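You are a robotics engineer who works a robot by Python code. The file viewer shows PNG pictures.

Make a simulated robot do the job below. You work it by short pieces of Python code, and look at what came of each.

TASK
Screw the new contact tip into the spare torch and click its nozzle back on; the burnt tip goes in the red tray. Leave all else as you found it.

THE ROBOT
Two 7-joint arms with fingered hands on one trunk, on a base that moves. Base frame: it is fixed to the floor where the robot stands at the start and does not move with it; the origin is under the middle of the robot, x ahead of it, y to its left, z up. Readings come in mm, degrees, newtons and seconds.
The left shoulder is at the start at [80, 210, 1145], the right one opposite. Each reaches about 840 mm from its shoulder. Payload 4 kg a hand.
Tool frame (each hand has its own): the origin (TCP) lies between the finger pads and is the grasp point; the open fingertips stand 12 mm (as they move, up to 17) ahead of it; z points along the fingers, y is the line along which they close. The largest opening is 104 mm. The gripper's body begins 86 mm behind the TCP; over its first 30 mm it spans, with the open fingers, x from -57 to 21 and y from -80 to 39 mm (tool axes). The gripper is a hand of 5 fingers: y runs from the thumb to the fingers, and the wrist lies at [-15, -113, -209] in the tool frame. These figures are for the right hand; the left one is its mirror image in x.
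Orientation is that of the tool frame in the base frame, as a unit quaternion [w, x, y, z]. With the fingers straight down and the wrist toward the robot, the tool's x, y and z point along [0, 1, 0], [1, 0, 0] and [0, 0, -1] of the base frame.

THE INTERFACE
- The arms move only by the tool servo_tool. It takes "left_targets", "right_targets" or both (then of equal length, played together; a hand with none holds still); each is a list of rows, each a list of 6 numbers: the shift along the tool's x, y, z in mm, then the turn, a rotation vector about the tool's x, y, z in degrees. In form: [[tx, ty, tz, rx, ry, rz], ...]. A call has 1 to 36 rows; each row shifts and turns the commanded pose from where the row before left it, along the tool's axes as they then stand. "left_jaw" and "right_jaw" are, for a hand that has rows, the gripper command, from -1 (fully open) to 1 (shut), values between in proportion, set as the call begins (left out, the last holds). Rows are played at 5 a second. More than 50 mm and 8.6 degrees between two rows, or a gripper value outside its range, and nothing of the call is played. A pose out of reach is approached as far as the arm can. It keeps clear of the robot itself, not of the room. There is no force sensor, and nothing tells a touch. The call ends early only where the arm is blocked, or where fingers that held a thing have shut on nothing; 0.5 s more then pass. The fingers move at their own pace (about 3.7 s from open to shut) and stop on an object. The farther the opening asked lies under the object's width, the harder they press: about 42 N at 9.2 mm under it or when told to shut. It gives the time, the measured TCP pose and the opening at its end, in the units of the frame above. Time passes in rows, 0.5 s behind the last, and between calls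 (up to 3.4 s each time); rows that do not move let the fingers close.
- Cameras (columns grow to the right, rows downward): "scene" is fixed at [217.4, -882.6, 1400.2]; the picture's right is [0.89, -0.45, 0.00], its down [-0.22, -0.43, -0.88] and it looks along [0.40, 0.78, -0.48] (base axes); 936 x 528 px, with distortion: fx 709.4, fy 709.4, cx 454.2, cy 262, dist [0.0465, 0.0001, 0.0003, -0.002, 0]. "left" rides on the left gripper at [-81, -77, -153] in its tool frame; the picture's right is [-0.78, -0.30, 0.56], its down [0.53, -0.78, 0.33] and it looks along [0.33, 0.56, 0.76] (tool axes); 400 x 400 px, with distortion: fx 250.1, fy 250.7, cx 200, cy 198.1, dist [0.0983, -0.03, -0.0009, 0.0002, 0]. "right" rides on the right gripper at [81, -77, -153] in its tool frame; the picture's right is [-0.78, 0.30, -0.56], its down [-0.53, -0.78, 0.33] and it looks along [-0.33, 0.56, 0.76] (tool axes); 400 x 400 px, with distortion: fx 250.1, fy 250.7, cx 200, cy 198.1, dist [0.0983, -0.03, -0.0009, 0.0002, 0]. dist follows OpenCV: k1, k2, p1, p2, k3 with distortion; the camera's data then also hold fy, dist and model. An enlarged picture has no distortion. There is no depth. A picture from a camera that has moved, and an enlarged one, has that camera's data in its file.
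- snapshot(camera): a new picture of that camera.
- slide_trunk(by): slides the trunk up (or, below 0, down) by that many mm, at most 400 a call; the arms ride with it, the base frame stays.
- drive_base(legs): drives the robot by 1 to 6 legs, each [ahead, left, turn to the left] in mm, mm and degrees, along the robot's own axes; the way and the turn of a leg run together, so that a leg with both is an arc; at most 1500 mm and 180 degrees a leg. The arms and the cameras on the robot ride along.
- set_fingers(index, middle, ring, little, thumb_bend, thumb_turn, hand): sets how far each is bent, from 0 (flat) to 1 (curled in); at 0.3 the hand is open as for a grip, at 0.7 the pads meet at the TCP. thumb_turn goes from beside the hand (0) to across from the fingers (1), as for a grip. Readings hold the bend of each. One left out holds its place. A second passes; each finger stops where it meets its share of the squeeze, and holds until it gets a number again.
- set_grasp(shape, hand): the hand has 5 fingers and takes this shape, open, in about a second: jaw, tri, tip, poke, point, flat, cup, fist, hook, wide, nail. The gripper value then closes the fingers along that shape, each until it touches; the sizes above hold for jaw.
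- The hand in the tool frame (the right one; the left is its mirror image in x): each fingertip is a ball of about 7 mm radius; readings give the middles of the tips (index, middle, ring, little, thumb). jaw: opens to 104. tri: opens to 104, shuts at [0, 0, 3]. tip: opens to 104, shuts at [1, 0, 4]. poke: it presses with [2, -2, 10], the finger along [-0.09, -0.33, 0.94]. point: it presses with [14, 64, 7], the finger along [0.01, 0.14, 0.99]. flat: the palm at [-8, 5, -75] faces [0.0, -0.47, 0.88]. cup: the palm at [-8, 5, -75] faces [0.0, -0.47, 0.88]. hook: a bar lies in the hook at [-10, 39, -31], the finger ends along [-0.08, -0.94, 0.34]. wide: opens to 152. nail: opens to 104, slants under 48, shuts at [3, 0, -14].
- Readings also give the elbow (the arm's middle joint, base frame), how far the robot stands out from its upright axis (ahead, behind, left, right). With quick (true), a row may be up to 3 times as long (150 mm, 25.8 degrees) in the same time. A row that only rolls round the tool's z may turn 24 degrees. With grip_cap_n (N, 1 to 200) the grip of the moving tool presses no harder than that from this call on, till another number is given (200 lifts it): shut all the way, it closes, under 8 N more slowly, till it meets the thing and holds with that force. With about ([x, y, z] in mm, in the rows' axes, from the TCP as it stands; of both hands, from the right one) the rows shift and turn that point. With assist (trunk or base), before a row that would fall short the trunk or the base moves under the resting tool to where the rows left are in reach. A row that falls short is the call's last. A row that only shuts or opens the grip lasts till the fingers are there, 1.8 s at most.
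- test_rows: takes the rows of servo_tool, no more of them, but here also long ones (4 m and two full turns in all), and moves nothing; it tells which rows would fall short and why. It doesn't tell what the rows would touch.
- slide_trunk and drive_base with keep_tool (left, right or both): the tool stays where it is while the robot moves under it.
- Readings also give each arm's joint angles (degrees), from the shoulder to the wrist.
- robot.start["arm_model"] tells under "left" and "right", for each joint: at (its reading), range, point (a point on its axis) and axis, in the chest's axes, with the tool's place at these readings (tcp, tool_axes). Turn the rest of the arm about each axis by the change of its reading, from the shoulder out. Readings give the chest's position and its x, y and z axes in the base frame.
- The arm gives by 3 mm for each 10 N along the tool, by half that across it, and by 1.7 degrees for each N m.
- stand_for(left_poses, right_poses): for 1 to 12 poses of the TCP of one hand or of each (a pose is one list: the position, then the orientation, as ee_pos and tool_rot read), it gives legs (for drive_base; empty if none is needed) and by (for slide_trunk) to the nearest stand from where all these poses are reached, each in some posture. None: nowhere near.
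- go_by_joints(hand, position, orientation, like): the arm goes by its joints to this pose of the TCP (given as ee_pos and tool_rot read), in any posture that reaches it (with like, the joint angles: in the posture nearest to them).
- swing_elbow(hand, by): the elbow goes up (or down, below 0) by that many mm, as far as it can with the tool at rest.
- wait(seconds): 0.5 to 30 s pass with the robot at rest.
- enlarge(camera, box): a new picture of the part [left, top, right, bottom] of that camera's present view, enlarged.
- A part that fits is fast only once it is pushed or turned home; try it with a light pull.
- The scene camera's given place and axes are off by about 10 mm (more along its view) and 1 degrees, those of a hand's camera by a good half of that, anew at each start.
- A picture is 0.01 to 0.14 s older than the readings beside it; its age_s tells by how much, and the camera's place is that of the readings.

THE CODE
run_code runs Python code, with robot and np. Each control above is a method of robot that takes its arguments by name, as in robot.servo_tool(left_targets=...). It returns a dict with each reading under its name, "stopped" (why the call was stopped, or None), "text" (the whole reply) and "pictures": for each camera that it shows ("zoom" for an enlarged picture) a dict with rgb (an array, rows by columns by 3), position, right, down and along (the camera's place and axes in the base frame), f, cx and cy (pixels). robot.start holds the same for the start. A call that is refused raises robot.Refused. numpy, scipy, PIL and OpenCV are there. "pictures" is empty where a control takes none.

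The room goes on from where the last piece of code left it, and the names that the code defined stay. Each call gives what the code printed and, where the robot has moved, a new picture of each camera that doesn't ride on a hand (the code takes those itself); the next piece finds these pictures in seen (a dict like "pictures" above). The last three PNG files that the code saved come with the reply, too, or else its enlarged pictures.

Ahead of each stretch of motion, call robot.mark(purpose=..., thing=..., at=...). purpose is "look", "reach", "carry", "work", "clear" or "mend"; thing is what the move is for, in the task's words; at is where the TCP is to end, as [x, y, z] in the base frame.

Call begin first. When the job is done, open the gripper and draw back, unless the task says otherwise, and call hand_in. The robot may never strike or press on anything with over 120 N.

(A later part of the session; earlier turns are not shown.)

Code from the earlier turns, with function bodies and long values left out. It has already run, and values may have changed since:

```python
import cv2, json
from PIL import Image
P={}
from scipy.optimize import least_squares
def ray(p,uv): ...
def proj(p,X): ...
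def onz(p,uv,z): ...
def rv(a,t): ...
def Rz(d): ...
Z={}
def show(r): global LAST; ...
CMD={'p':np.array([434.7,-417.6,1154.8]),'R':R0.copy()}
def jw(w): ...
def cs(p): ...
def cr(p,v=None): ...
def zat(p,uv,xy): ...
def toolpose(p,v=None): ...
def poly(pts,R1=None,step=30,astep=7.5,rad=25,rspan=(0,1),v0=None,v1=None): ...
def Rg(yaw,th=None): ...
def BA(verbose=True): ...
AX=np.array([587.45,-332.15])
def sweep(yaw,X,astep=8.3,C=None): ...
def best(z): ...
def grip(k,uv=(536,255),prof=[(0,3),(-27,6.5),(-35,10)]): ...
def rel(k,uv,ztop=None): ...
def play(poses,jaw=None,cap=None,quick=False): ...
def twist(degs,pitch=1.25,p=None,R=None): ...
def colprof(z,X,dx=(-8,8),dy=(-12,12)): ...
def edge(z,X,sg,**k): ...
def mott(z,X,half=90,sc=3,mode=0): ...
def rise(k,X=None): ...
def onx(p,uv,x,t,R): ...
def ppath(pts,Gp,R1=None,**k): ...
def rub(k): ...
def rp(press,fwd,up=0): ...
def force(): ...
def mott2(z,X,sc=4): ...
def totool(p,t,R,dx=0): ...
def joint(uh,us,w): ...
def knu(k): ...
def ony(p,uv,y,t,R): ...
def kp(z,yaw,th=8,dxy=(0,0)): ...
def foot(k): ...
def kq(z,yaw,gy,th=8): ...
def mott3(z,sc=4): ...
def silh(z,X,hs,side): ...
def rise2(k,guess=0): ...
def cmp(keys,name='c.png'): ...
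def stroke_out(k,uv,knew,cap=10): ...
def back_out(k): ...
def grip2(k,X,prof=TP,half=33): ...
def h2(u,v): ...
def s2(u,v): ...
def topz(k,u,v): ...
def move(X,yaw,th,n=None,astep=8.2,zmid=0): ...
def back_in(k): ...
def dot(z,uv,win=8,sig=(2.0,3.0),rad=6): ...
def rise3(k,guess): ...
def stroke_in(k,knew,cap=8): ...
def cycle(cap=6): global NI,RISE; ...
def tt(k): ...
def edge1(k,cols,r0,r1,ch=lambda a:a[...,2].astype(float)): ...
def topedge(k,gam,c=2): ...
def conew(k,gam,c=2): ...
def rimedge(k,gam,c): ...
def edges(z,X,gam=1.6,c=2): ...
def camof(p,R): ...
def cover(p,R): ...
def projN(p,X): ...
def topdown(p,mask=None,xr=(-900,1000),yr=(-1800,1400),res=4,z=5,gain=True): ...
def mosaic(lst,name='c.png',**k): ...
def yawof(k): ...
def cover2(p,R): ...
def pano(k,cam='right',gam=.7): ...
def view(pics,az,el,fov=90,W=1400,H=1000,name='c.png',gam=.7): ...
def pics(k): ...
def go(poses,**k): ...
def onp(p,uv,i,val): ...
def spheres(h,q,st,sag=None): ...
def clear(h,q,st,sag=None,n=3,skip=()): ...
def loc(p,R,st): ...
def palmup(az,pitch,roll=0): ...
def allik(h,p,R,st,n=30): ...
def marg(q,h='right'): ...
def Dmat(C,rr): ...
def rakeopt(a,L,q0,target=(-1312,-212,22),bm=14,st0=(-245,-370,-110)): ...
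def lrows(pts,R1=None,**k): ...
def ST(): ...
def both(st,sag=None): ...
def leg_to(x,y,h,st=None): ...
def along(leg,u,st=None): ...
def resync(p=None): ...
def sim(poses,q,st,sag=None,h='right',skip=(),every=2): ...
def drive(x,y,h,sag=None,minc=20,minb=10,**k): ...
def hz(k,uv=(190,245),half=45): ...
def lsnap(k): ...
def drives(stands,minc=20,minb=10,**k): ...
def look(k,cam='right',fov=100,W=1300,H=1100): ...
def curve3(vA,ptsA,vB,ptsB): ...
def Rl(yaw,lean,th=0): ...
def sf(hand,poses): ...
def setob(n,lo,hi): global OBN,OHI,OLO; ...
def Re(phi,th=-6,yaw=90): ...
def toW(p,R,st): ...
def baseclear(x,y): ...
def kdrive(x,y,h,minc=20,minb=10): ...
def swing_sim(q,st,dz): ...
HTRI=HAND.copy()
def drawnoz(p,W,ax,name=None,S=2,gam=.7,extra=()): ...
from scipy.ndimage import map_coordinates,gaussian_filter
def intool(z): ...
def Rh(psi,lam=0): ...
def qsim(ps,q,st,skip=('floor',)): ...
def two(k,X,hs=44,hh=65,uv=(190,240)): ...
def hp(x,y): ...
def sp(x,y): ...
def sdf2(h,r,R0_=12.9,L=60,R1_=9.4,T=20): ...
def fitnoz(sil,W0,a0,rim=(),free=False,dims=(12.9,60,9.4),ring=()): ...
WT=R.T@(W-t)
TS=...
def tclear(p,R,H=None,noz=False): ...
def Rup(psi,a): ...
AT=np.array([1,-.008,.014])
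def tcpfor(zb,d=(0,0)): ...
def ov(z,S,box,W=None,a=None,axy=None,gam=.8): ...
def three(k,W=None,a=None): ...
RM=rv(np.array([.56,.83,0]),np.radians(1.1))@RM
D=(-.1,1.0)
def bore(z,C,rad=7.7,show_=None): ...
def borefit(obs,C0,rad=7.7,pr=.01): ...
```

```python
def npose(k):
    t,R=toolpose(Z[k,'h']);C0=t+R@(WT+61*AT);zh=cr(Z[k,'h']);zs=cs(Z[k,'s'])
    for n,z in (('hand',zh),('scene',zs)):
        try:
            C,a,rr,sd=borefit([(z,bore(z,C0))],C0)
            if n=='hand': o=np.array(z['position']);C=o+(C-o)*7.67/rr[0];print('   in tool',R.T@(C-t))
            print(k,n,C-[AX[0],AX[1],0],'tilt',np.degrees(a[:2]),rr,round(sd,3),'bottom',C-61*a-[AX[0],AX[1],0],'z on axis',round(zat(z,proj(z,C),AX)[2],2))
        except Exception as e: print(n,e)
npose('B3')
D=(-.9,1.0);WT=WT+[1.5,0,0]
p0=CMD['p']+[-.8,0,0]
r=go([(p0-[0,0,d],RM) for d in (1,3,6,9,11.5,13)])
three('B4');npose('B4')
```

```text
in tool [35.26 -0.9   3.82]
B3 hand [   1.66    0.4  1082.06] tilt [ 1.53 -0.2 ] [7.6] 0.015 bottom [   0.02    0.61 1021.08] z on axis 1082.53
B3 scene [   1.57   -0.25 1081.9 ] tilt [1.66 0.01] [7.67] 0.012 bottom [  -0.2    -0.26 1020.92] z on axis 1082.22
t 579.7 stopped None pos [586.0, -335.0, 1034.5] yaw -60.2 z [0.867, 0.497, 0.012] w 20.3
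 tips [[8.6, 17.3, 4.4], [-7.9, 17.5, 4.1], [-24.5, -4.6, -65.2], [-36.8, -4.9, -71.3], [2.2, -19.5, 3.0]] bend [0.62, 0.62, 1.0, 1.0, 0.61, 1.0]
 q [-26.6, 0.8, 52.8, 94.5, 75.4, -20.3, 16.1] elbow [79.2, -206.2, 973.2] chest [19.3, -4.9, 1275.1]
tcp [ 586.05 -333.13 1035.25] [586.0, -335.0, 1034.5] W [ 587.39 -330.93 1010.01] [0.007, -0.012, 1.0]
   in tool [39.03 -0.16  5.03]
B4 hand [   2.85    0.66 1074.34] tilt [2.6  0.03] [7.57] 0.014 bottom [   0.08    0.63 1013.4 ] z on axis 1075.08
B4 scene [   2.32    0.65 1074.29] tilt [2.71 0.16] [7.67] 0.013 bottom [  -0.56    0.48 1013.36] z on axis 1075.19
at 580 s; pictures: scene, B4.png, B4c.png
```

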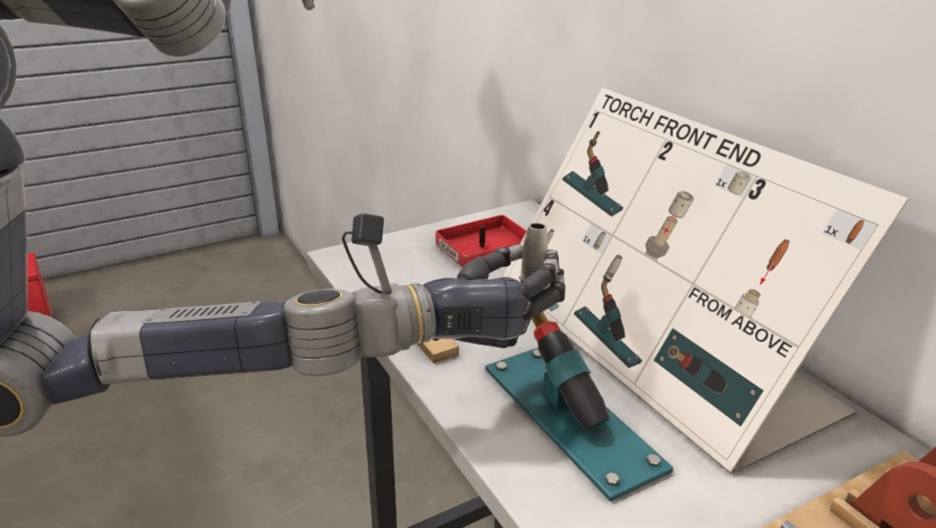

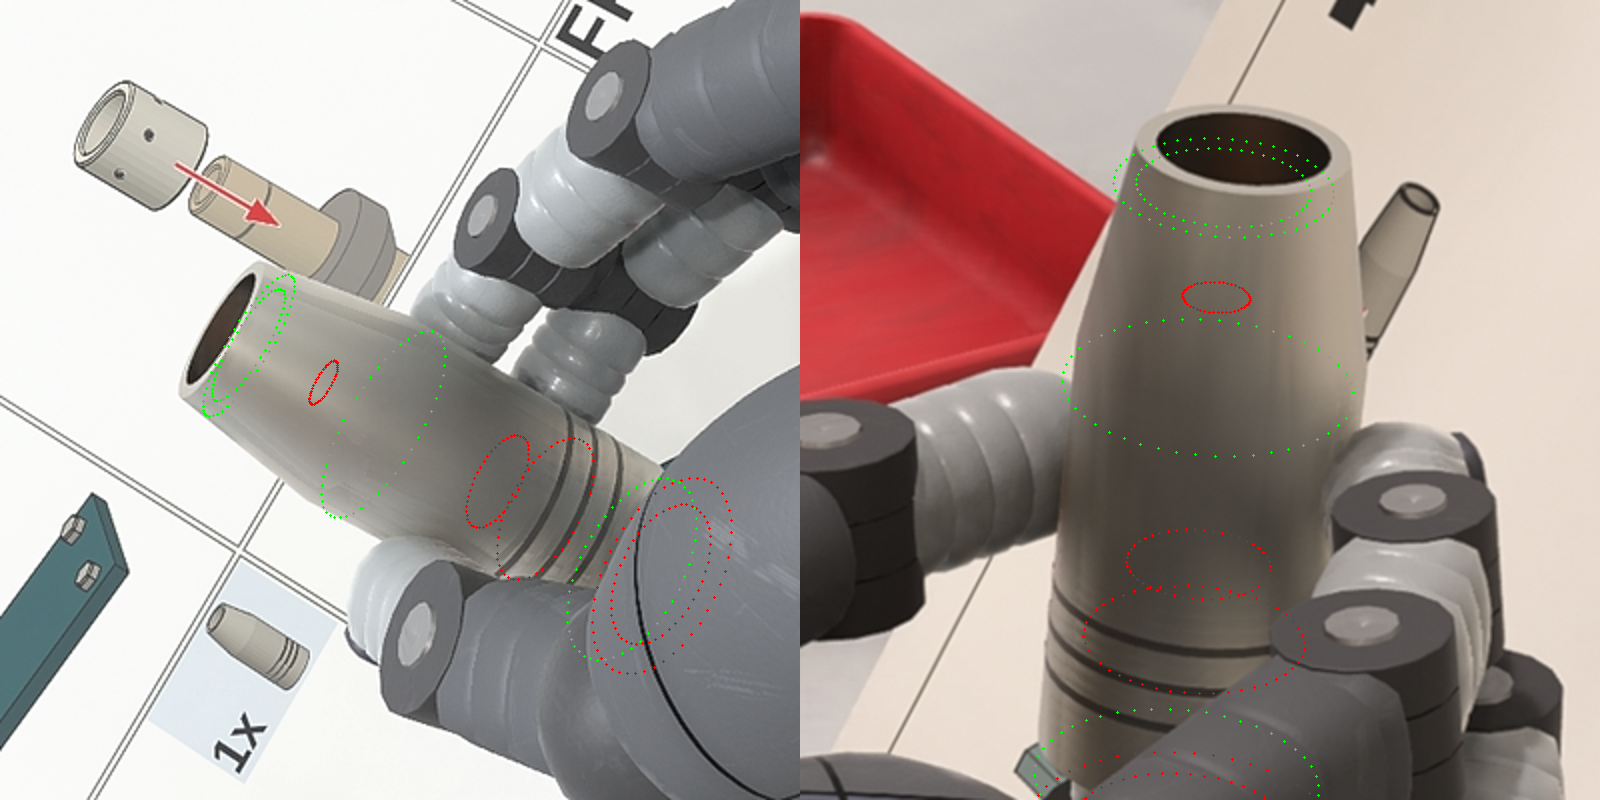

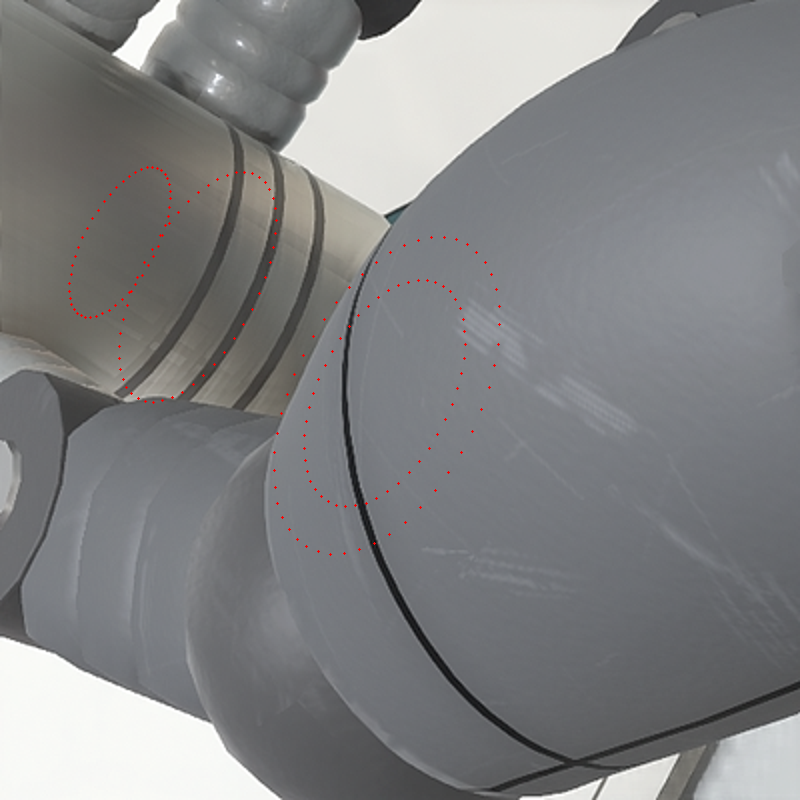

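```python
def trihand(w):
    y=w/2+7;H=[r_ for i,r_ in enumerate(HTRI) if i not in (8,9,14,15,16,17,18,19)]
    for x in (8.5,-9): H+=[[x,y,4,8],[x,y*.75+18,-9,9],[x,y*.45+37,-30,10]]
    return np.array(H+[[0,-y,3,9],[0,-y*.8-18,-17,11]],float)
NZS=np.array([[AX[0]-.3+.046*h,AX[1]+.5,1013.4+h,r_] for h,r_ in [(5,13),(15,13),(25,13),(35,13),(42,13),(50,12),(56,11)]])
def nclear(p,R,w):
    H=trihand(w);C=p+H[:,:3]@R.T;S_=np.r_[NZS,TS];D_=np.linalg.norm(C[:,None]-S_[None,:,:3],axis=2)-H[:,3:4]-S_[None,:,3];i=np.unravel_index(D_.argmin(),D_.shape);return round(D_.min()),int(i[0])
RT=Rg(-34,0);GT=np.array([-.3,.8,3.5]);tg=np.array([AX[0]+.4,AX[1]+.3,1053])-RT@GT
robot.mark(purpose='reach',thing='nozzle',at=[float(v) for v in tg])
p0=CMD['p'].copy()
r=go([(p0+[0,0,d],RM) for d in (1.5,2.5,3,3.5)],jaw=jw(54))
three('B5');npose('B5')
ps=poly([[584,-334,1066],tg],RT,rad=20,astep=7.5,rspan=(0.05,1),v0=2,v1=1.5)
print(len(ps),[nclear(p,R,54) for p,R in ps]);c=dict(CMD);qsim(ps,LAST['right_joint angles'],ST(),('floor','torch','thandle'));CMD.update(c)
```

```text
t 581.0 stopped None pos [585.9, -335.3, 1034.3] yaw -60.1 z [0.867, 0.499, 0.003] w 52.0
 tips [[9.4, 33.7, 3.5], [-7.8, 34.1, 3.9], [-24.7, -7.3, -59.6], [-37.7, -7.0, -64.9], [1.1, -35.1, 3.4]] bend [0.49, 0.49, 0.98, 0.98, 0.5, 1.0]
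 q [-26.6, 0.7, 52.8, 94.9, 73.9, -20.5, 17.6] elbow [79.2, -206.2, 973.2] chest [20.1, -5.3, 1275.0]
tcp [ 586.59 -333.37 1036.24] [585.9, -335.3, 1034.3] W [ 587.78 -331.24 1010.99] [0.013, -0.009, 1.0]
   in tool [  68.79  -58.61 -117.48]
B5 hand [-131.6   -10.48 1105.45] tilt [-27.57  -2.2 ] [0.02] 0.197 bottom [-102.24   -8.14 1052.03] z on axis 1057.25
B5 scene [   2.35    0.62 1074.32] tilt [2.73 0.21] [7.68] 0.01 bottom [  -0.56    0.4  1013.39] z on axis 1075.22
14 [(12, 23), (12, 23), (12, 17), (12, 17), (12, 17), (11, 17), (11, 17), (11, 17), (11, 17), (11, 17), (12, 17), (12, 17), (12, 17), (12, 17)]
    14 [ -8.  46.  24.  90. -28. -95.   6.] marg 20 err 0 dq 14 (47, 'card', 18) elbow [ 296. -181. 1054.]
at 581 s; pictures: scene, B5.png, B5c.png
```

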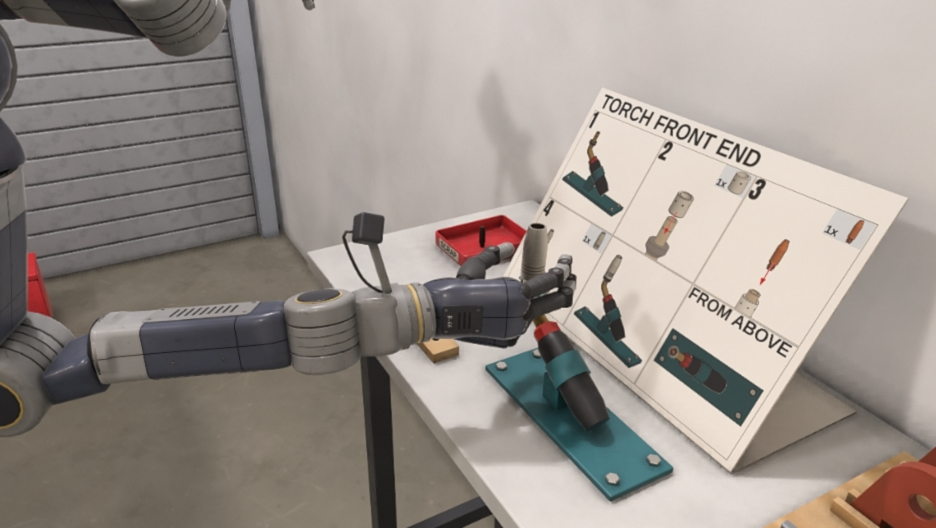

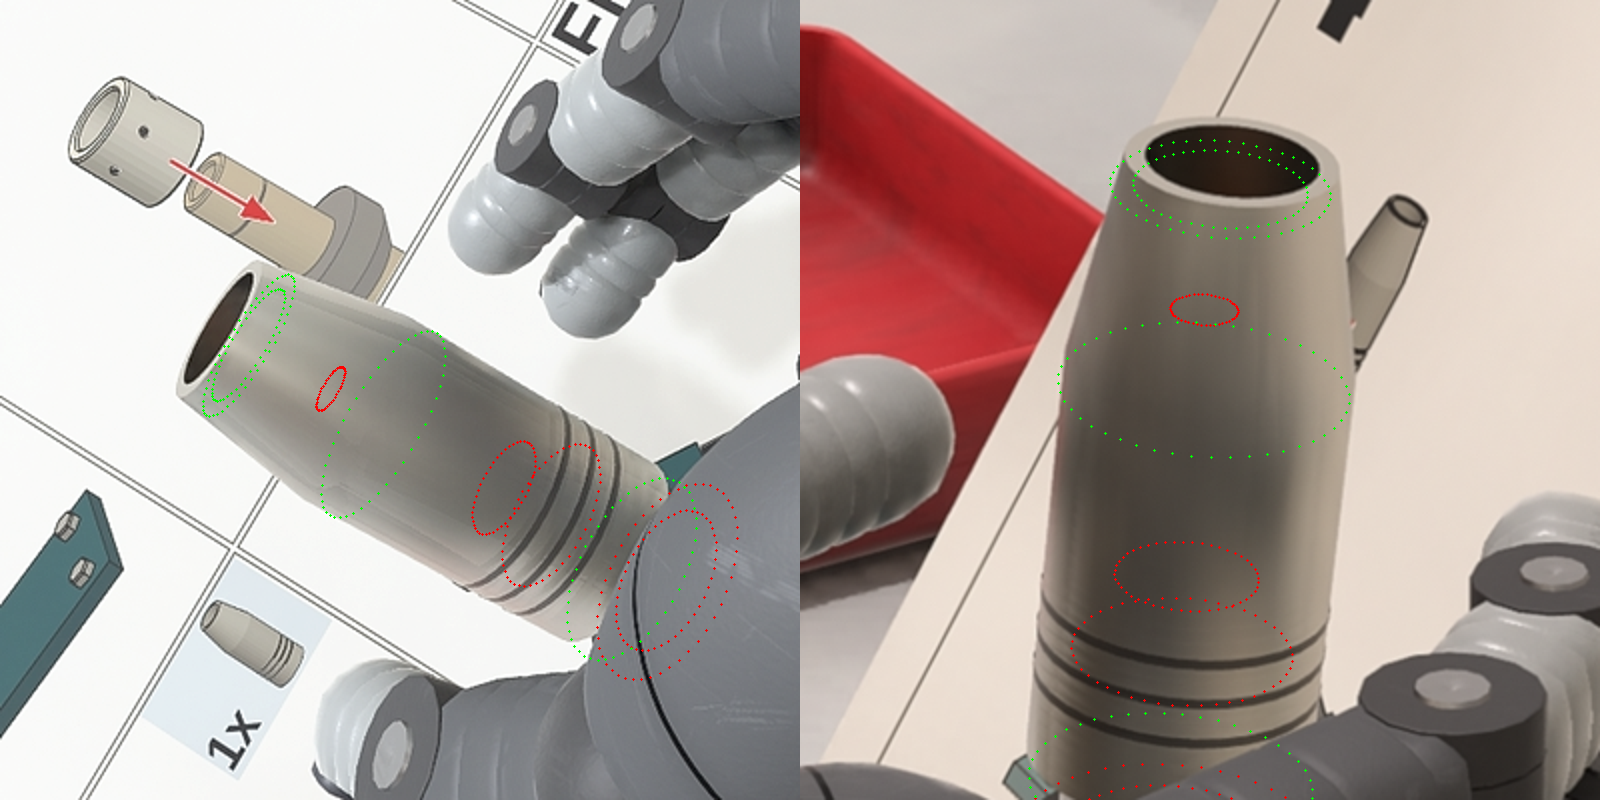

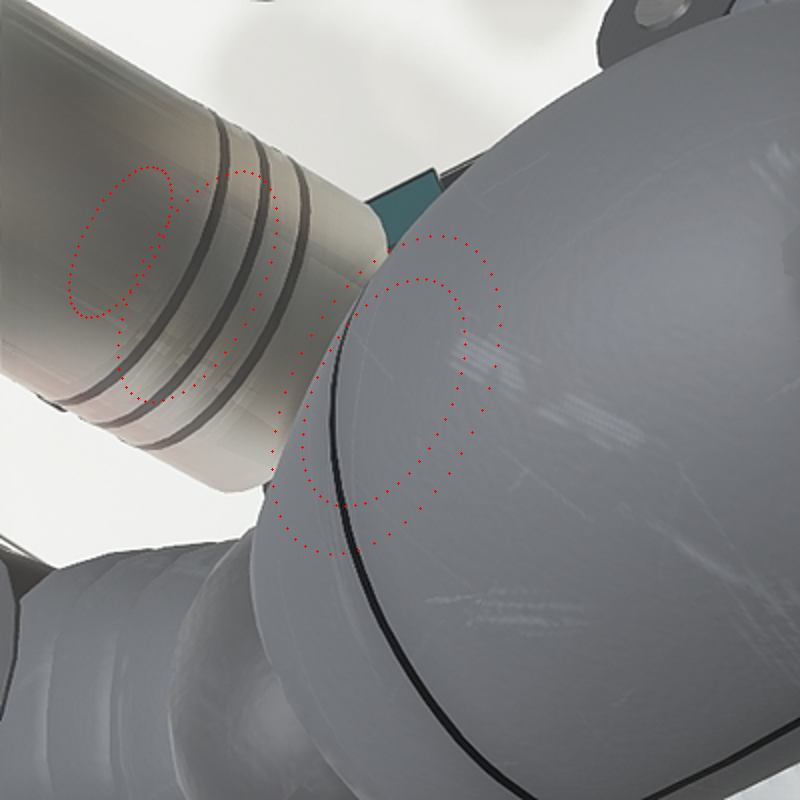

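```python
r=go(ps,jaw=jw(44))
def top(k,zt=1074,hs=60):
    two(k,[AX[0],AX[1],1037],hs,65,(175,245));zs=cs(Z[k,'s']);zh=cr(Z[k,'h']);t,R=toolpose(Z[k,'h'])
    for n,z in (('hand',zh),('scene',zs)):
        try:
            C0=np.array([AX[0]+1,AX[1],zt]);C,a,rr,sd=borefit([(z,bore(z,C0))],C0)
            if n=='hand': o=np.array(z['position']);C=o+(C-o)*7.63/rr[0];print('   top in tool',R.T@(C-t),'axis',R.T@a)
            print(k,n,C-[AX[0],AX[1],0],'tilt',np.degrees(a[:2]),rr,round(sd,3),'z on axis',round(zat(z,proj(z,C),AX)[2],2))
        except Exception as e: print(n,e)
top('C1')
```

```text
t 584.4 stopped None pos [588.0, -333.3, 1055.8] yaw -34.1 z [0.001, 0.003, -1.0] w 44.1
 tips [[10.0, 29.5, 4.4], [-9.1, 29.7, 4.9], [-25.3, -7.5, -56.4], [-37.0, -8.1, -61.5], [-0.1, -30.5, 2.9]] bend [0.53, 0.53, 0.95, 0.96, 0.54, 1.0]
 q [-7.7, 46.0, 23.8, 90.9, -27.9, -95.2, 6.4] elbow [294.8, -183.4, 1056.3] chest [20.9, -6.3, 1276.1]
 tcp [ 587.05 -332.51 1056.01] cmd [ 587.35 -331.15 1056.5 ] (526, 936, 3)
   top in tool [ 11.73  -8.71 -35.51] axis [-0.12  0.08 -0.99]
C1 hand [  -1.96   14.87 1091.78] tilt [-0.08 -8.19] [0.17] 0.189 z on axis 1073.22
C1 scene [-368.91 -534.16 1390.48] tilt [ -5.4  -44.68] [0.29] 0.747 z on axis 1079.51
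at 584 s; pictures: scene, C1.png
```

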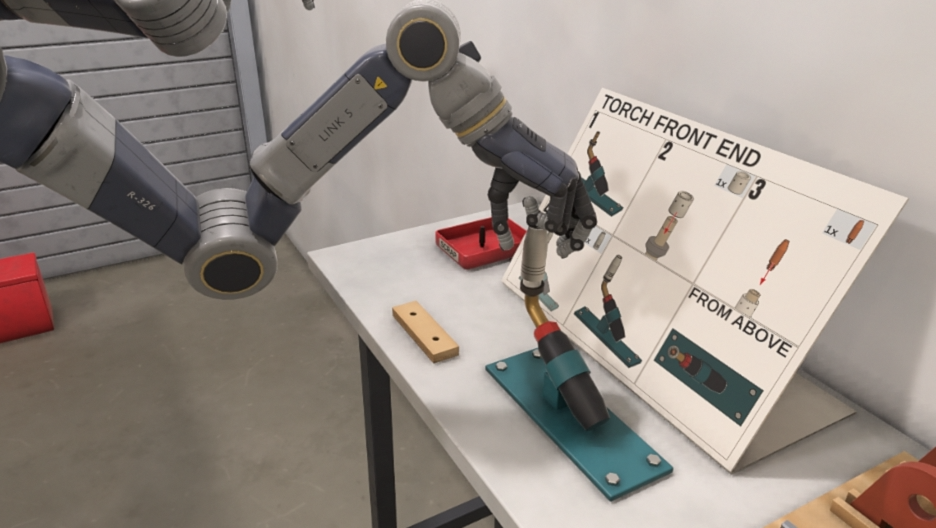

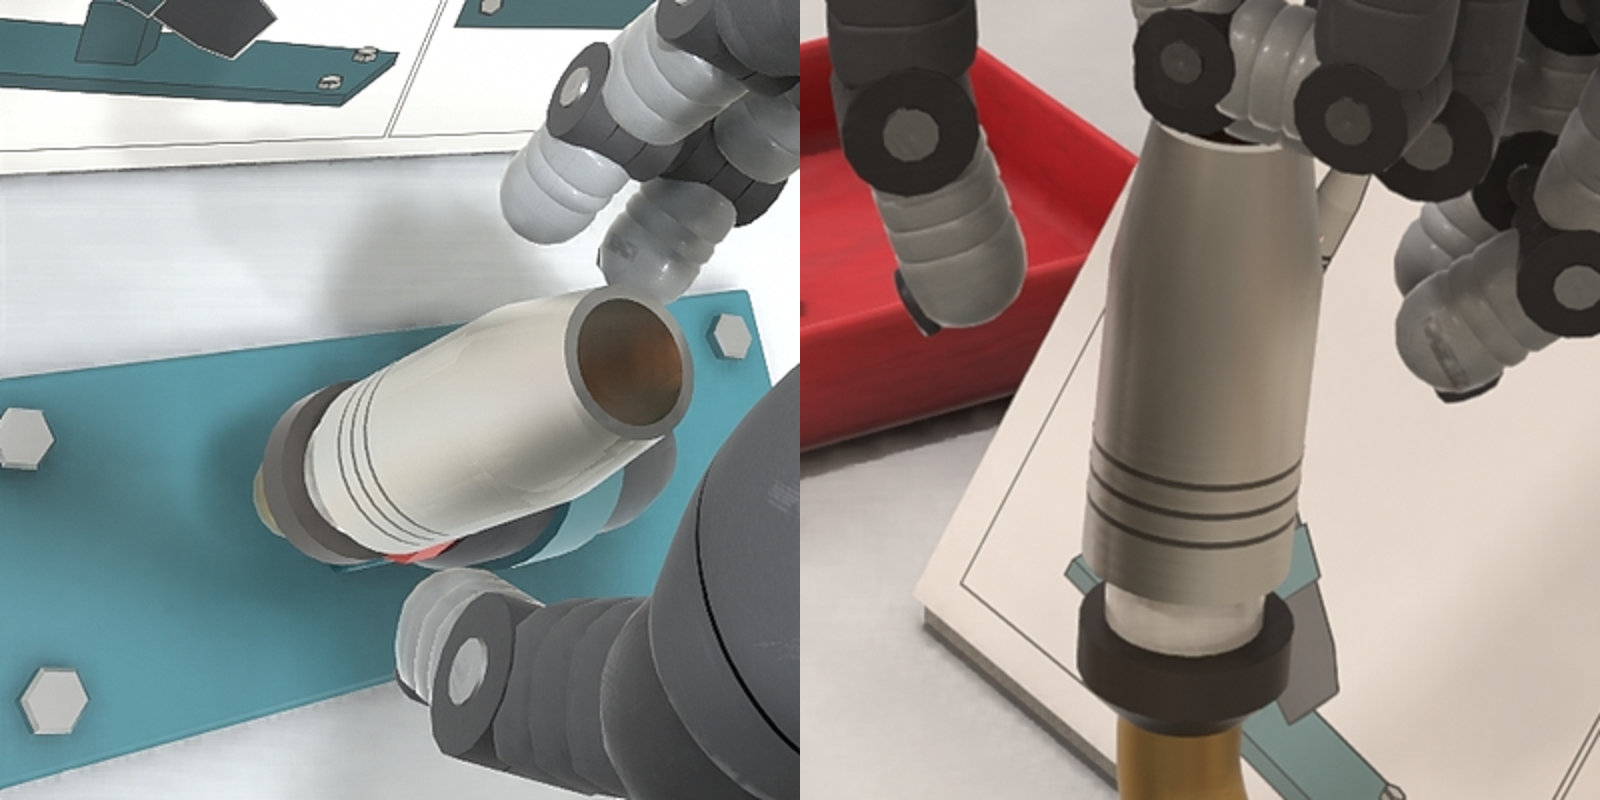

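```python
def top(k,hs=60): two(k,[AX[0],AX[1],1037],hs,65,(175,245))
robot.mark(purpose='work',thing='nozzle',at=[586.8,-330.8,1042])
p1=CMD['p']+RT@[0,-.8,2.5]
r=go([(p1,RT)]*5,jaw=1,cap=22)
top('C2')
r=go([(p1-[0,0,d],RT) for d in (1.5,3.5,5.5,7.5,9)])
top('C3')
```

```text
t 585.9 stopped None pos [587.7, -332.9, 1053.4] yaw -34.1 z [0.002, 0.001, -1.0] w 19.7
 tips [[7.8, 15.5, 3.5], [-9.2, 16.2, 3.3], [-25.2, -7.0, -56.8], [-35.1, -7.8, -62.4], [-0.1, -18.3, 3.2]] bend [0.63, 0.63, 0.96, 0.97, 0.62, 1.0]
 q [-7.9, 45.4, 23.9, 91.1, -27.8, -94.9, 6.6] elbow [290.6, -183.1, 1049.8] chest [21.1, -6.3, 1276.1]
 tcp [ 587.04 -331.46 1052.57] cmd [ 586.69 -330.71 1054.  ] (526, 936, 3)
t 587.2 stopped None pos [588.6, -331.3, 1050.4] yaw -34.2 z [0.004, 0.0, -1.0] w 18.5
 tips [[9.6, 15.9, 3.9], [-9.2, 16.4, 2.4], [-24.8, -5.3, -64.8], [-37.1, -6.2, -70.0], [1.5, -16.4, 1.7]] bend [0.63, 0.63, 1.0, 1.0, 0.62, 1.0]
 q [-8.0, 44.8, 24.0, 90.9, -27.6, -93.9, 7.1] elbow [291.0, -184.7, 1049.4] chest [19.2, -6.3, 1274.0]
 tcp [ 587.8  -330.85 1049.88] cmd [ 586.69 -330.71 1045.  ] (526, 936, 3)
at 587 s; pictures: scene, C2.png, C3.png
```

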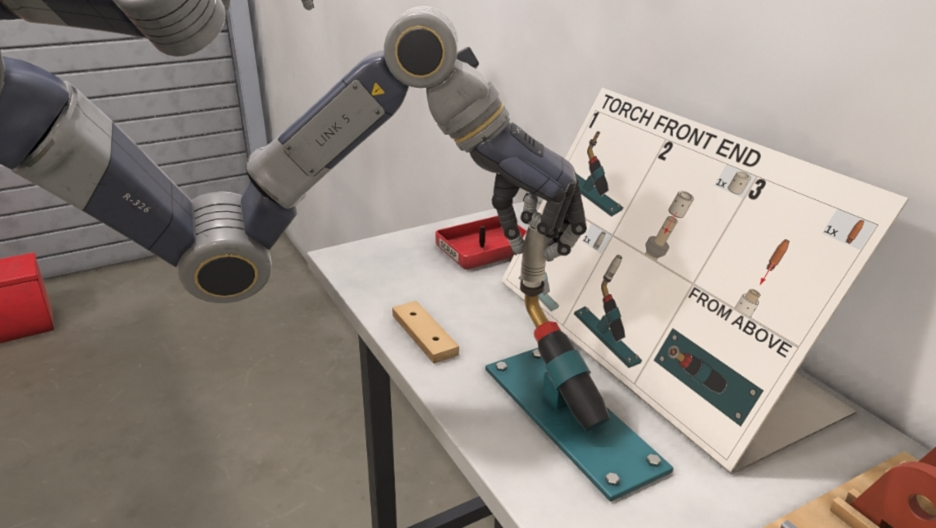

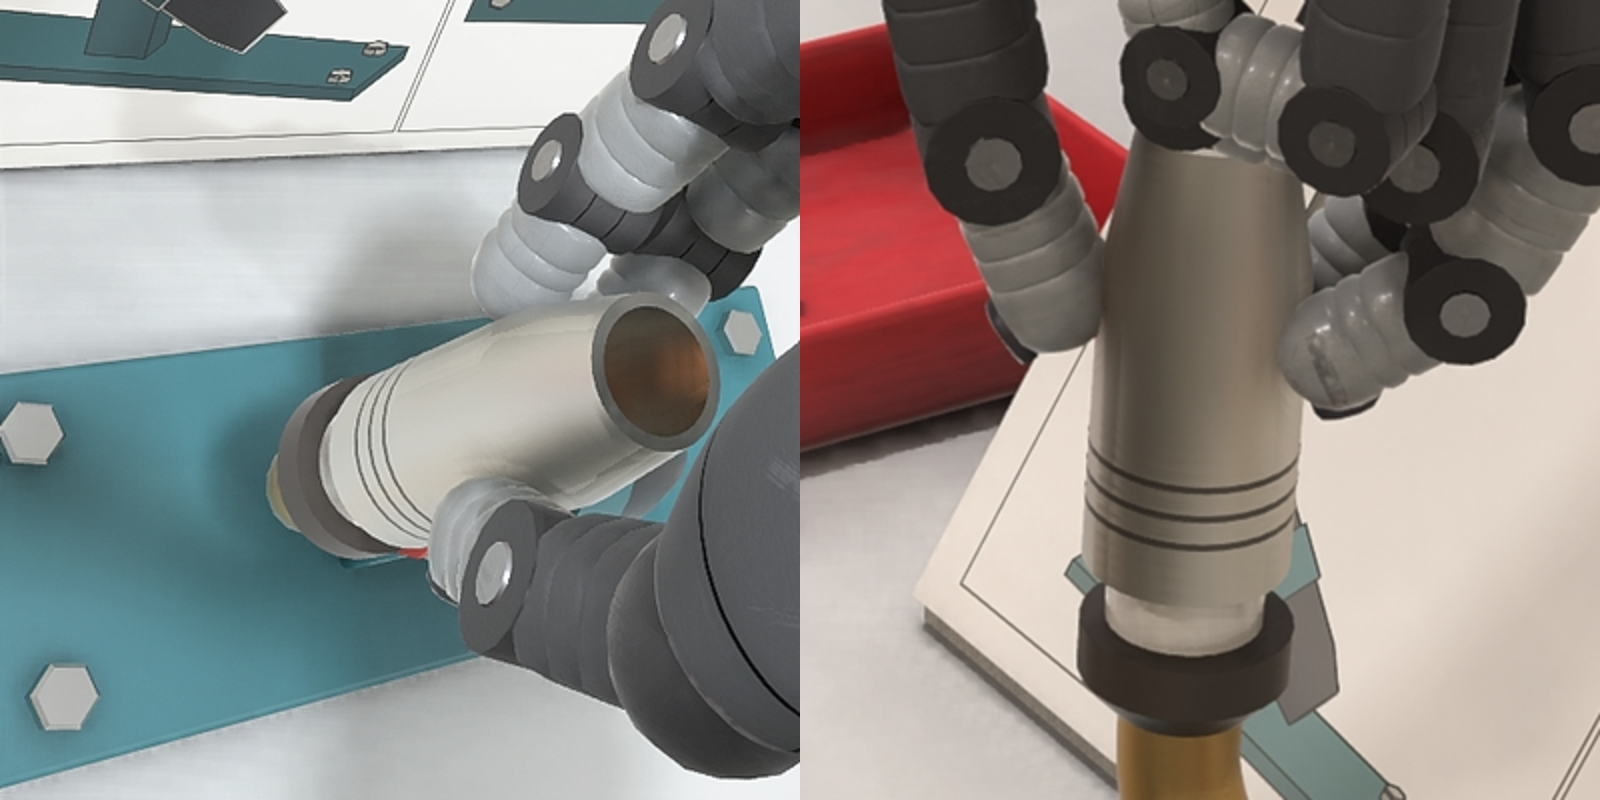

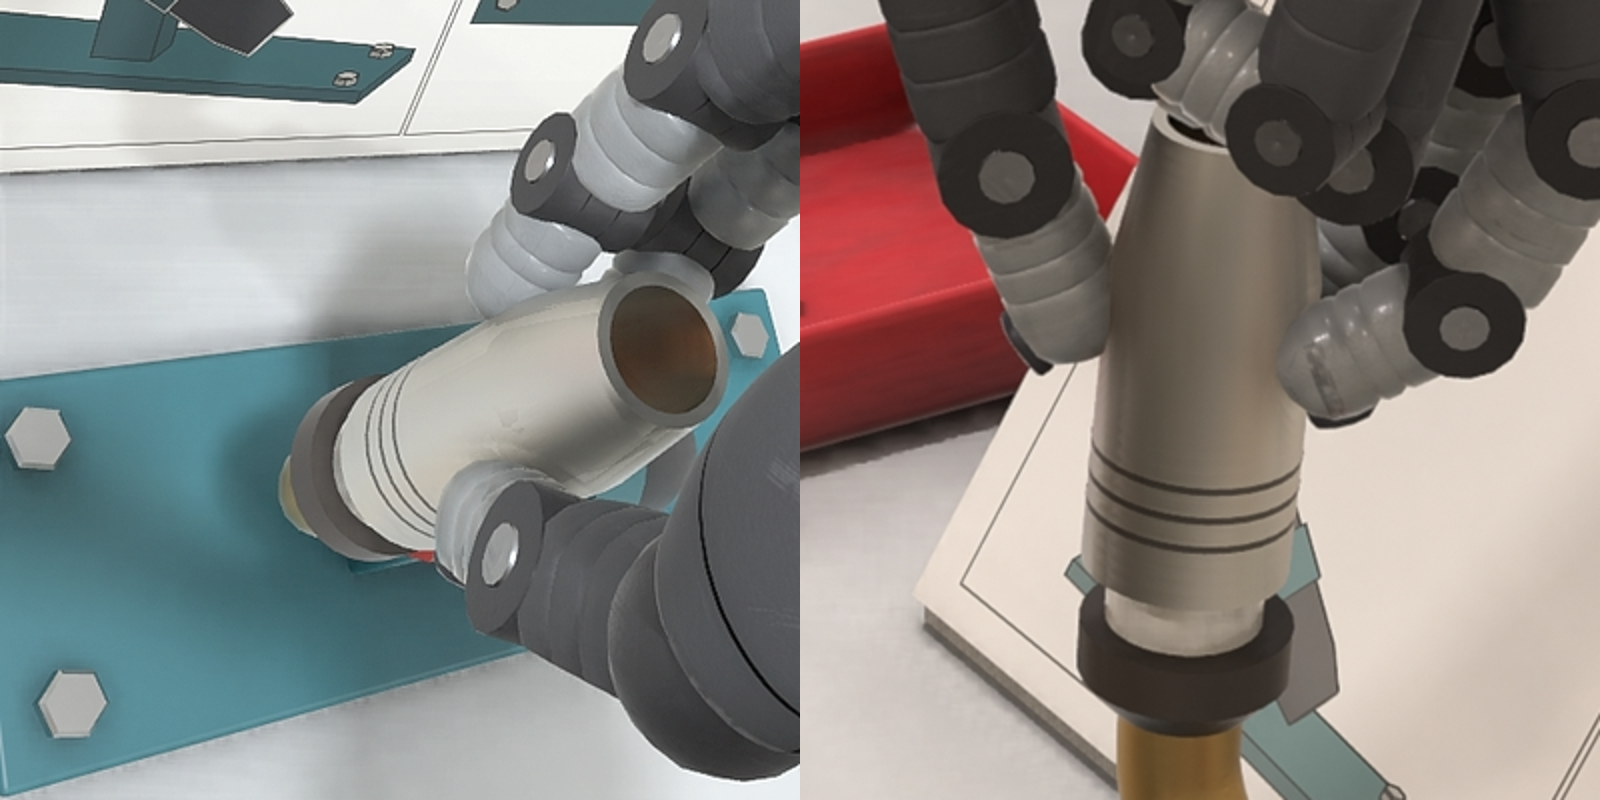

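```python
def bore2(z,C,a,rad=7.67,rng_=(5,3,1.5)):
    g=gaussian_filter(z['rgb'][:,:,2].astype(float),.7)
    for w in rng_:
        u=np.cross(a,[0,1,0]);u/=np.linalg.norm(u);v=np.cross(a,u);pts=[]
        for t_ in np.linspace(0,2*np.pi,72,endpoint=False):
            e=u*np.cos(t_)+v*np.sin(t_);p_=np.array(proj(z,C+rad*e));tn=np.array(proj(z,C+rad*e+.1*np.cross(a,e)))-p_;n_=np.array([tn[1],-tn[0]]);n_/=np.linalg.norm(n_)
            if n_@(p_-proj(z,C))<0:n_=-n_
            ss=np.arange(-w,w,.1);pr=np.gradient(np.log(map_coordinates(g,[p_[1]+ss*n_[1],p_[0]+ss*n_[0]],order=3)+30));k=np.where(pr>.5*pr.max())[0][0]
            while k+1<len(pr) and pr[k+1]>pr[k]:k+=1
            pts.append(p_+ss[k]*n_)
        C,a,rr,sd=borefit([(z,np.array(pts))],C,pr=.05);rad=rr[0]
    return C,a,rad,sd
def lean(k,uv,zt):
    zh=cr(Z[k,'h']);C,a,rad,sd=bore2(zh,onz(zh,hp(*uv),zt),np.array([.02,0,1]));t,R=toolpose(Z[k,'h'])
    print(k,'top',C-[AX[0],AX[1],0],'tilt',np.degrees(a[:2]),'in tool x,y',np.degrees(RT.T@a)[:2],round(rad,2),round(sd,3));return C,a
lean('C1',(630,362),1074.3);lean('C2',(655,371),1074.1);lean('C3',(663,349),1073.7)
def stretch(z,box,S=4):
    im=np.array(Image.fromarray(z['rgb']).crop(box).resize((520,520),Image.BICUBIC)).astype(float);lo,hi=np.percentile(im,[1,97]);return (255*np.clip((im-lo)/(hi-lo),0,1)**.6).astype(np.uint8)
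Image.fromarray(np.hstack([stretch(Z['A5','s'],(377,285,477,385)),stretch(Z['R9','noz'],(43,260,173,390)),stretch(Z['R2','noz'],(182,160,232,210))])).save('z.png')
```

```text
C1 top [   1.18    1.08 1074.47] tilt [ 2.73 -0.48] in tool x,y [1.13 2.53] 7.68 0.02
C2 top [  -0.58    2.91 1074.61] tilt [ 0.53 -0.22] in tool x,y [0.11 0.56] 7.61 0.02
C3 top [   2.09    2.18 1073.92] tilt [3.13 0.21] in tool x,y [1.92 2.48] 7.61 0.02
at 587 s; pictures: z.png
```

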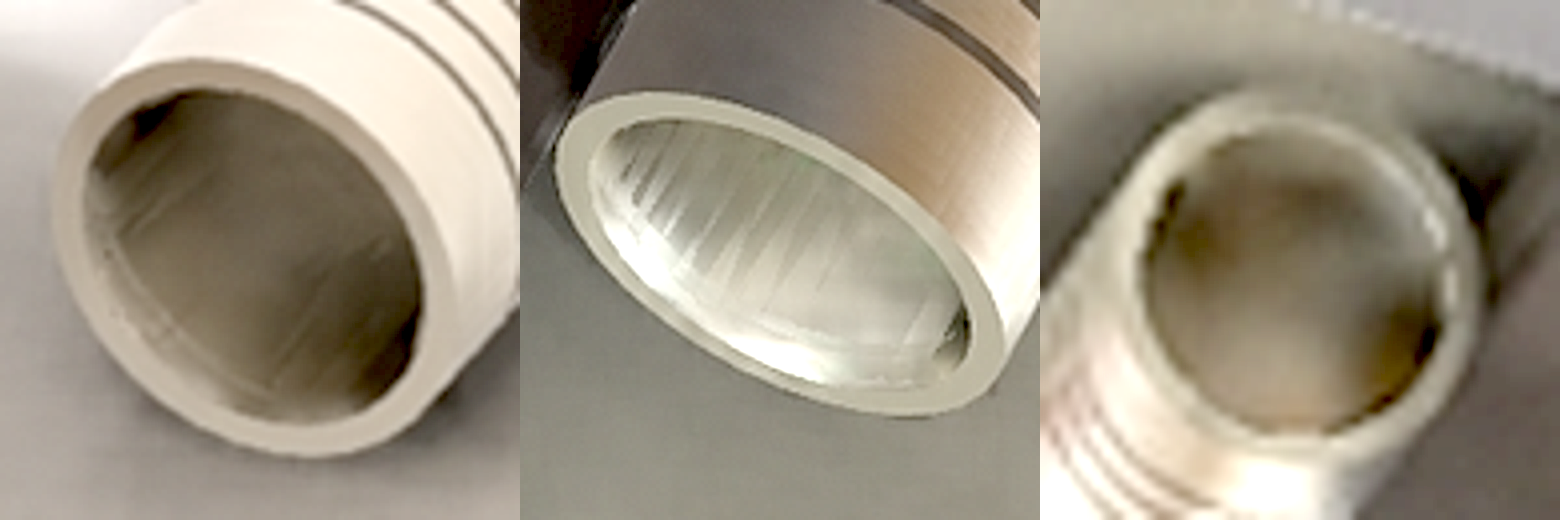

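```python
p2=CMD['p'].copy()
r=go([(p2+np.array([-2.2,-.3,0])*u,RT) for u in (.35,.7,1)])
top('C4')
```

```text
t 588.1 stopped None pos [586.1, -331.6, 1049.8] yaw -34.2 z [0.01, -0.002, -1.0] w 18.5
 tips [[9.6, 15.9, 3.9], [-9.2, 16.4, 2.4], [-25.2, -5.0, -66.6], [-36.7, -5.7, -70.3], [1.5, -16.4, 1.7]] bend [0.63, 0.63, 1.0, 1.0, 0.63, 1.0]
 q [-8.0, 44.5, 24.0, 91.4, -27.5, -94.0, 7.0] elbow [289.3, -183.9, 1048.6] chest [19.6, -6.5, 1275.3]
 tcp [ 585.97 -330.52 1050.47] cmd [ 584.49 -331.01 1045.  ] (526, 936, 3)
at 588 s; pictures: scene, C4.png
```

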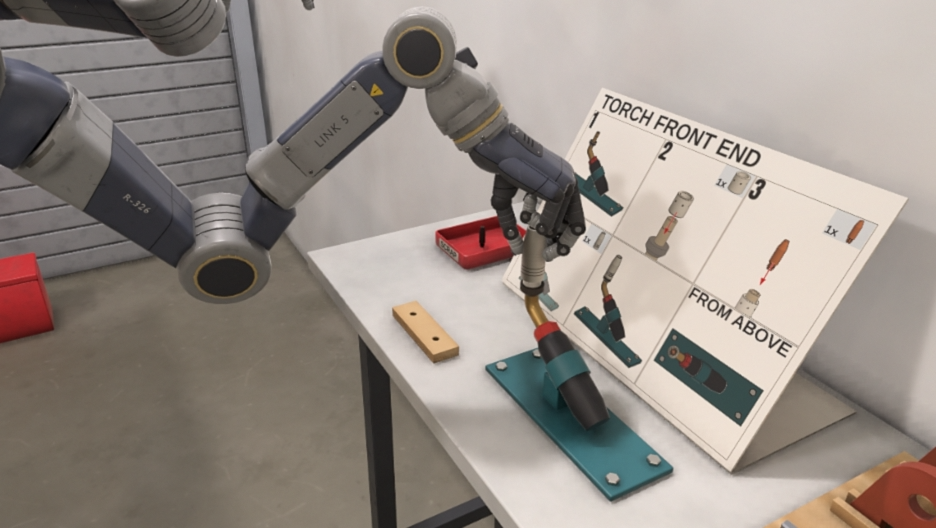

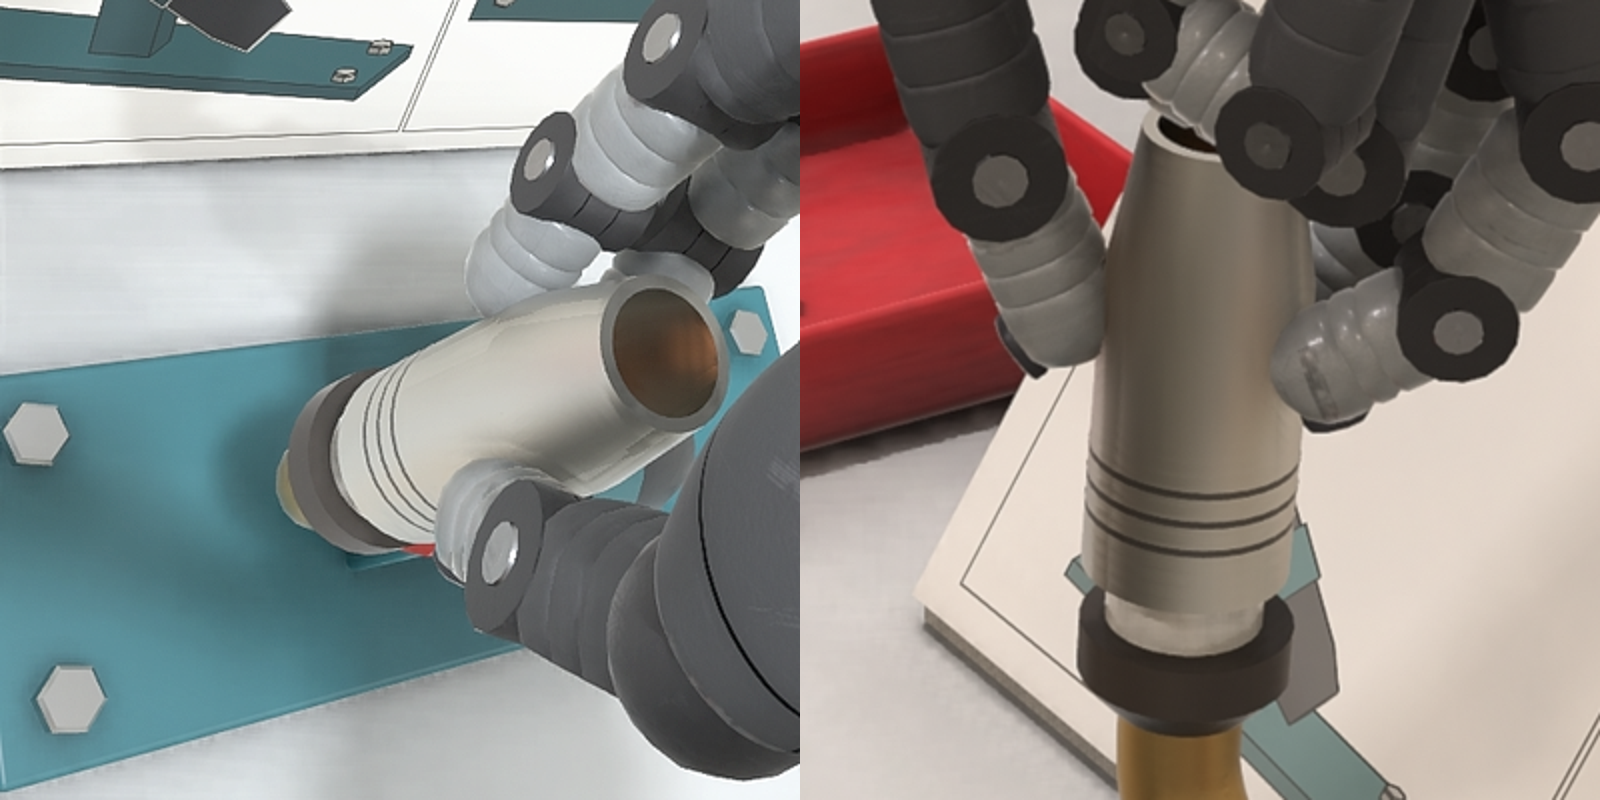

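```python
lean('C4',(665,352),1073.3)
def ringz(k):
    "heights of the three dark rings at the front of the barrel, from the scene zoom"
    z=cs(Z[k,'s']) if isinstance(k,str) else k;g=gaussian_filter(z['rgb'].astype(float).mean(2),.5);d=np.array(z['position'][:2])-AX[:2];d/=np.linalg.norm(d);zz=np.arange(1008,1040,.02);pr=0
    for an in np.linspace(-12,12,7):
        e=(Rz(an)@[d[0],d[1],0])[:2]*13+AX[:2];U=np.array([proj(z,[e[0],e[1],h]) for h in (zz[0],zz[len(zz)//2],zz[-1])]);pf=[np.polyval(np.polyfit([zz[0],zz[len(zz)//2],zz[-1]],U[:,j],2),zz) for j in (0,1)];pr=pr+map_coordinates(g,[pf[1],pf[0]],order=3)
    from scipy.signal import find_peaks
    hp_=gaussian_filter(pr,60)-gaussian_filter(pr,10);pk,pp=find_peaks(hp_,distance=100,prominence=1);pk=np.sort(pk[np.argsort(-hp_[pk])[:3]]);return np.round(zz[pk],2)
for k in ('C1','C2','C3','C4'): print(k,ringz(k))
print([k for k in Z][:30]);print([k for k in P][:12])
```

```text
C4 top [   0.75    1.15 1073.48] tilt [ 1.49 -0.13] in tool x,y [0.72 1.3 ] 7.74 0.02
C1 [1023.36 1027.4  1031.48]
C2 [1022.98 1027.   1031.02]
C3 [1022.7  1026.78 1030.88]
C4 [1022.12 1026.16 1030.18]
[('s', 'noz'), ('s', 'tip'), ('s', 'b1'), ('s', 'b3'), ('s', 'c1'), ('s', 'c2'), ('s', 'c3'), ('s', 'c4'), ('r0', 'noz'), ('r0', 'tip'), ('r0', 'b1'), ('r0', 'b3'), ('r0', 'c1'), ('r0', 'c2'), ('r0', 'c3'), ('r0', 'c5'), ('s', 'hand0'), ('r0', 'index'), ('r0', 'thumb'), ('r1', 'noz'), ('r1', 'tip'), ('r1', 'b1'), ('r1', 'b3'), ('r1', 'c1'), ('r1', 'c2'), ('r1', 'c3'), ('r1', 'c4'), ('r1', 'c5'), ('r1', 'b2'), ('r1', 'b4')]
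['left0', 'right0', 'r_noz', 'r_tip', 's_tip', 'scene0', 's_noz', 's_plate', 'r_plate', 'l_tray', 's_tray', 'l_card']
at 588 s; pictures: none, as the robot has not moved
```

```python
print(ringz(cs(Z['s','noz'])),ringz(cs(P['s_noz'])))
z=cs(Z['s','noz']);u=proj(z,[AX[0],AX[1],1030]);print(z['f'],Z['C4','s']['f'],u)
Image.fromarray(z['rgb']).crop((int(u[0])-260,0,int(u[0])+260,520)).resize((1040,1040),Image.BICUBIC).save('z.png')
```

```text
[1019.02 1021.82 1026.32] [1013.86 1017.86 1021.86]
4241.4 3109.4 [454.08 439.44]
at 588 s; pictures: z.png
```

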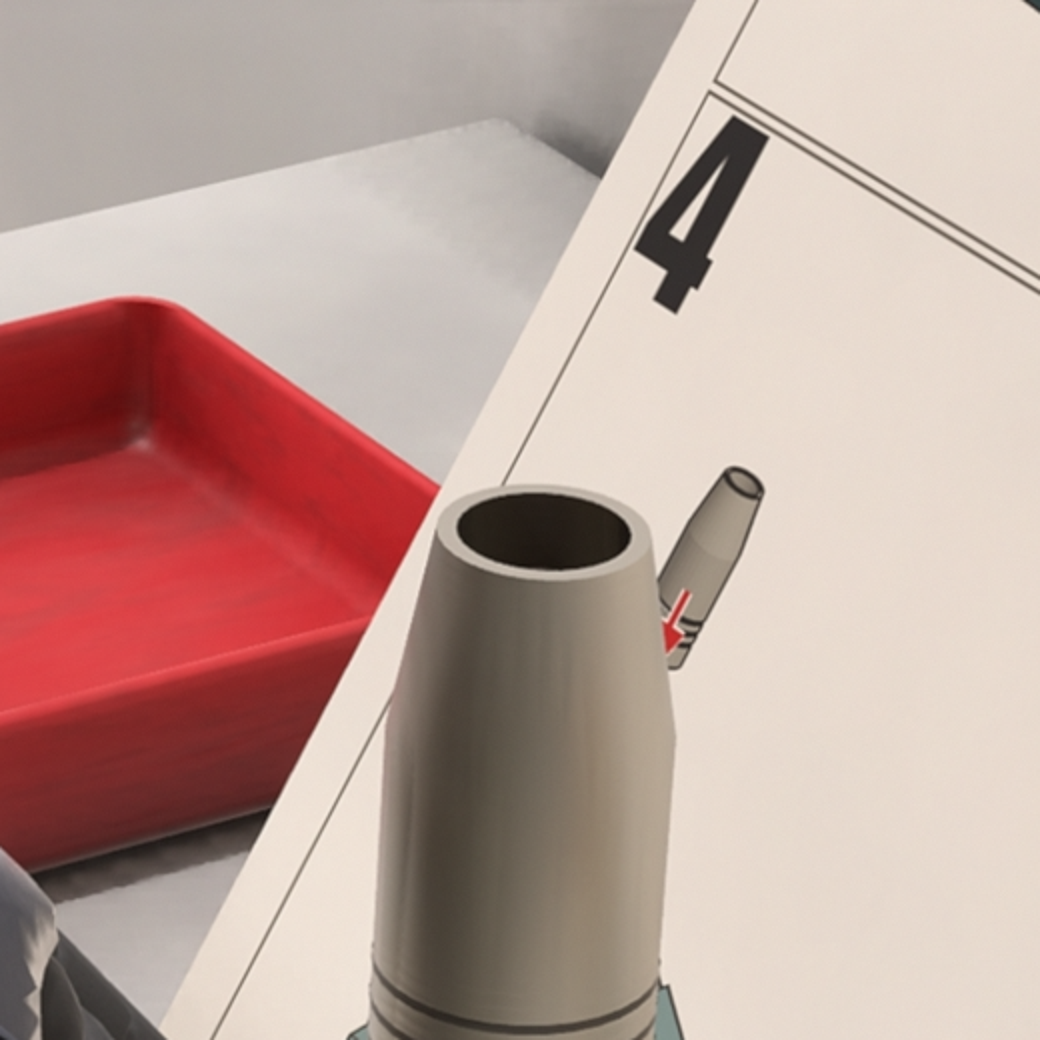

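```python
p2=CMD['p'].copy()
r=go([(p2+np.array(d),RT) for d in ([-.5,0,0],[-1,0,0],[-1,0,-1],[-1,0,-2.2],[-1,0,-3.4],[-1,0,-4.5])],jaw=1,cap=34)
top('C5');print(ringz('C5')-[1013.86,1017.86,1021.86])
```

```text
t 589.7 stopped None pos [585.1, -327.3, 1046.3] yaw -34.1 z [0.006, 0.001, -1.0] w 15.2
 tips [[11.4, 8.8, 2.1], [-14.8, 20.4, 3.7], [-25.1, -3.7, -64.7], [-36.7, -5.7, -70.3], [-0.9, -10.7, 1.1]] bend [0.7, 0.6, 1.0, 1.0, 0.64, 1.0]
 q [-8.4, 43.6, 24.0, 91.7, -27.1, -93.6, 7.4] elbow [286.7, -180.9, 1044.4] chest [18.8, -4.0, 1275.4]
 tcp [ 584.94 -327.1  1045.24] cmd [ 583.49 -331.01 1040.5 ] (526, 936, 3)
[2.92 2.7  2.48]
at 590 s; pictures: scene, C5.png
```

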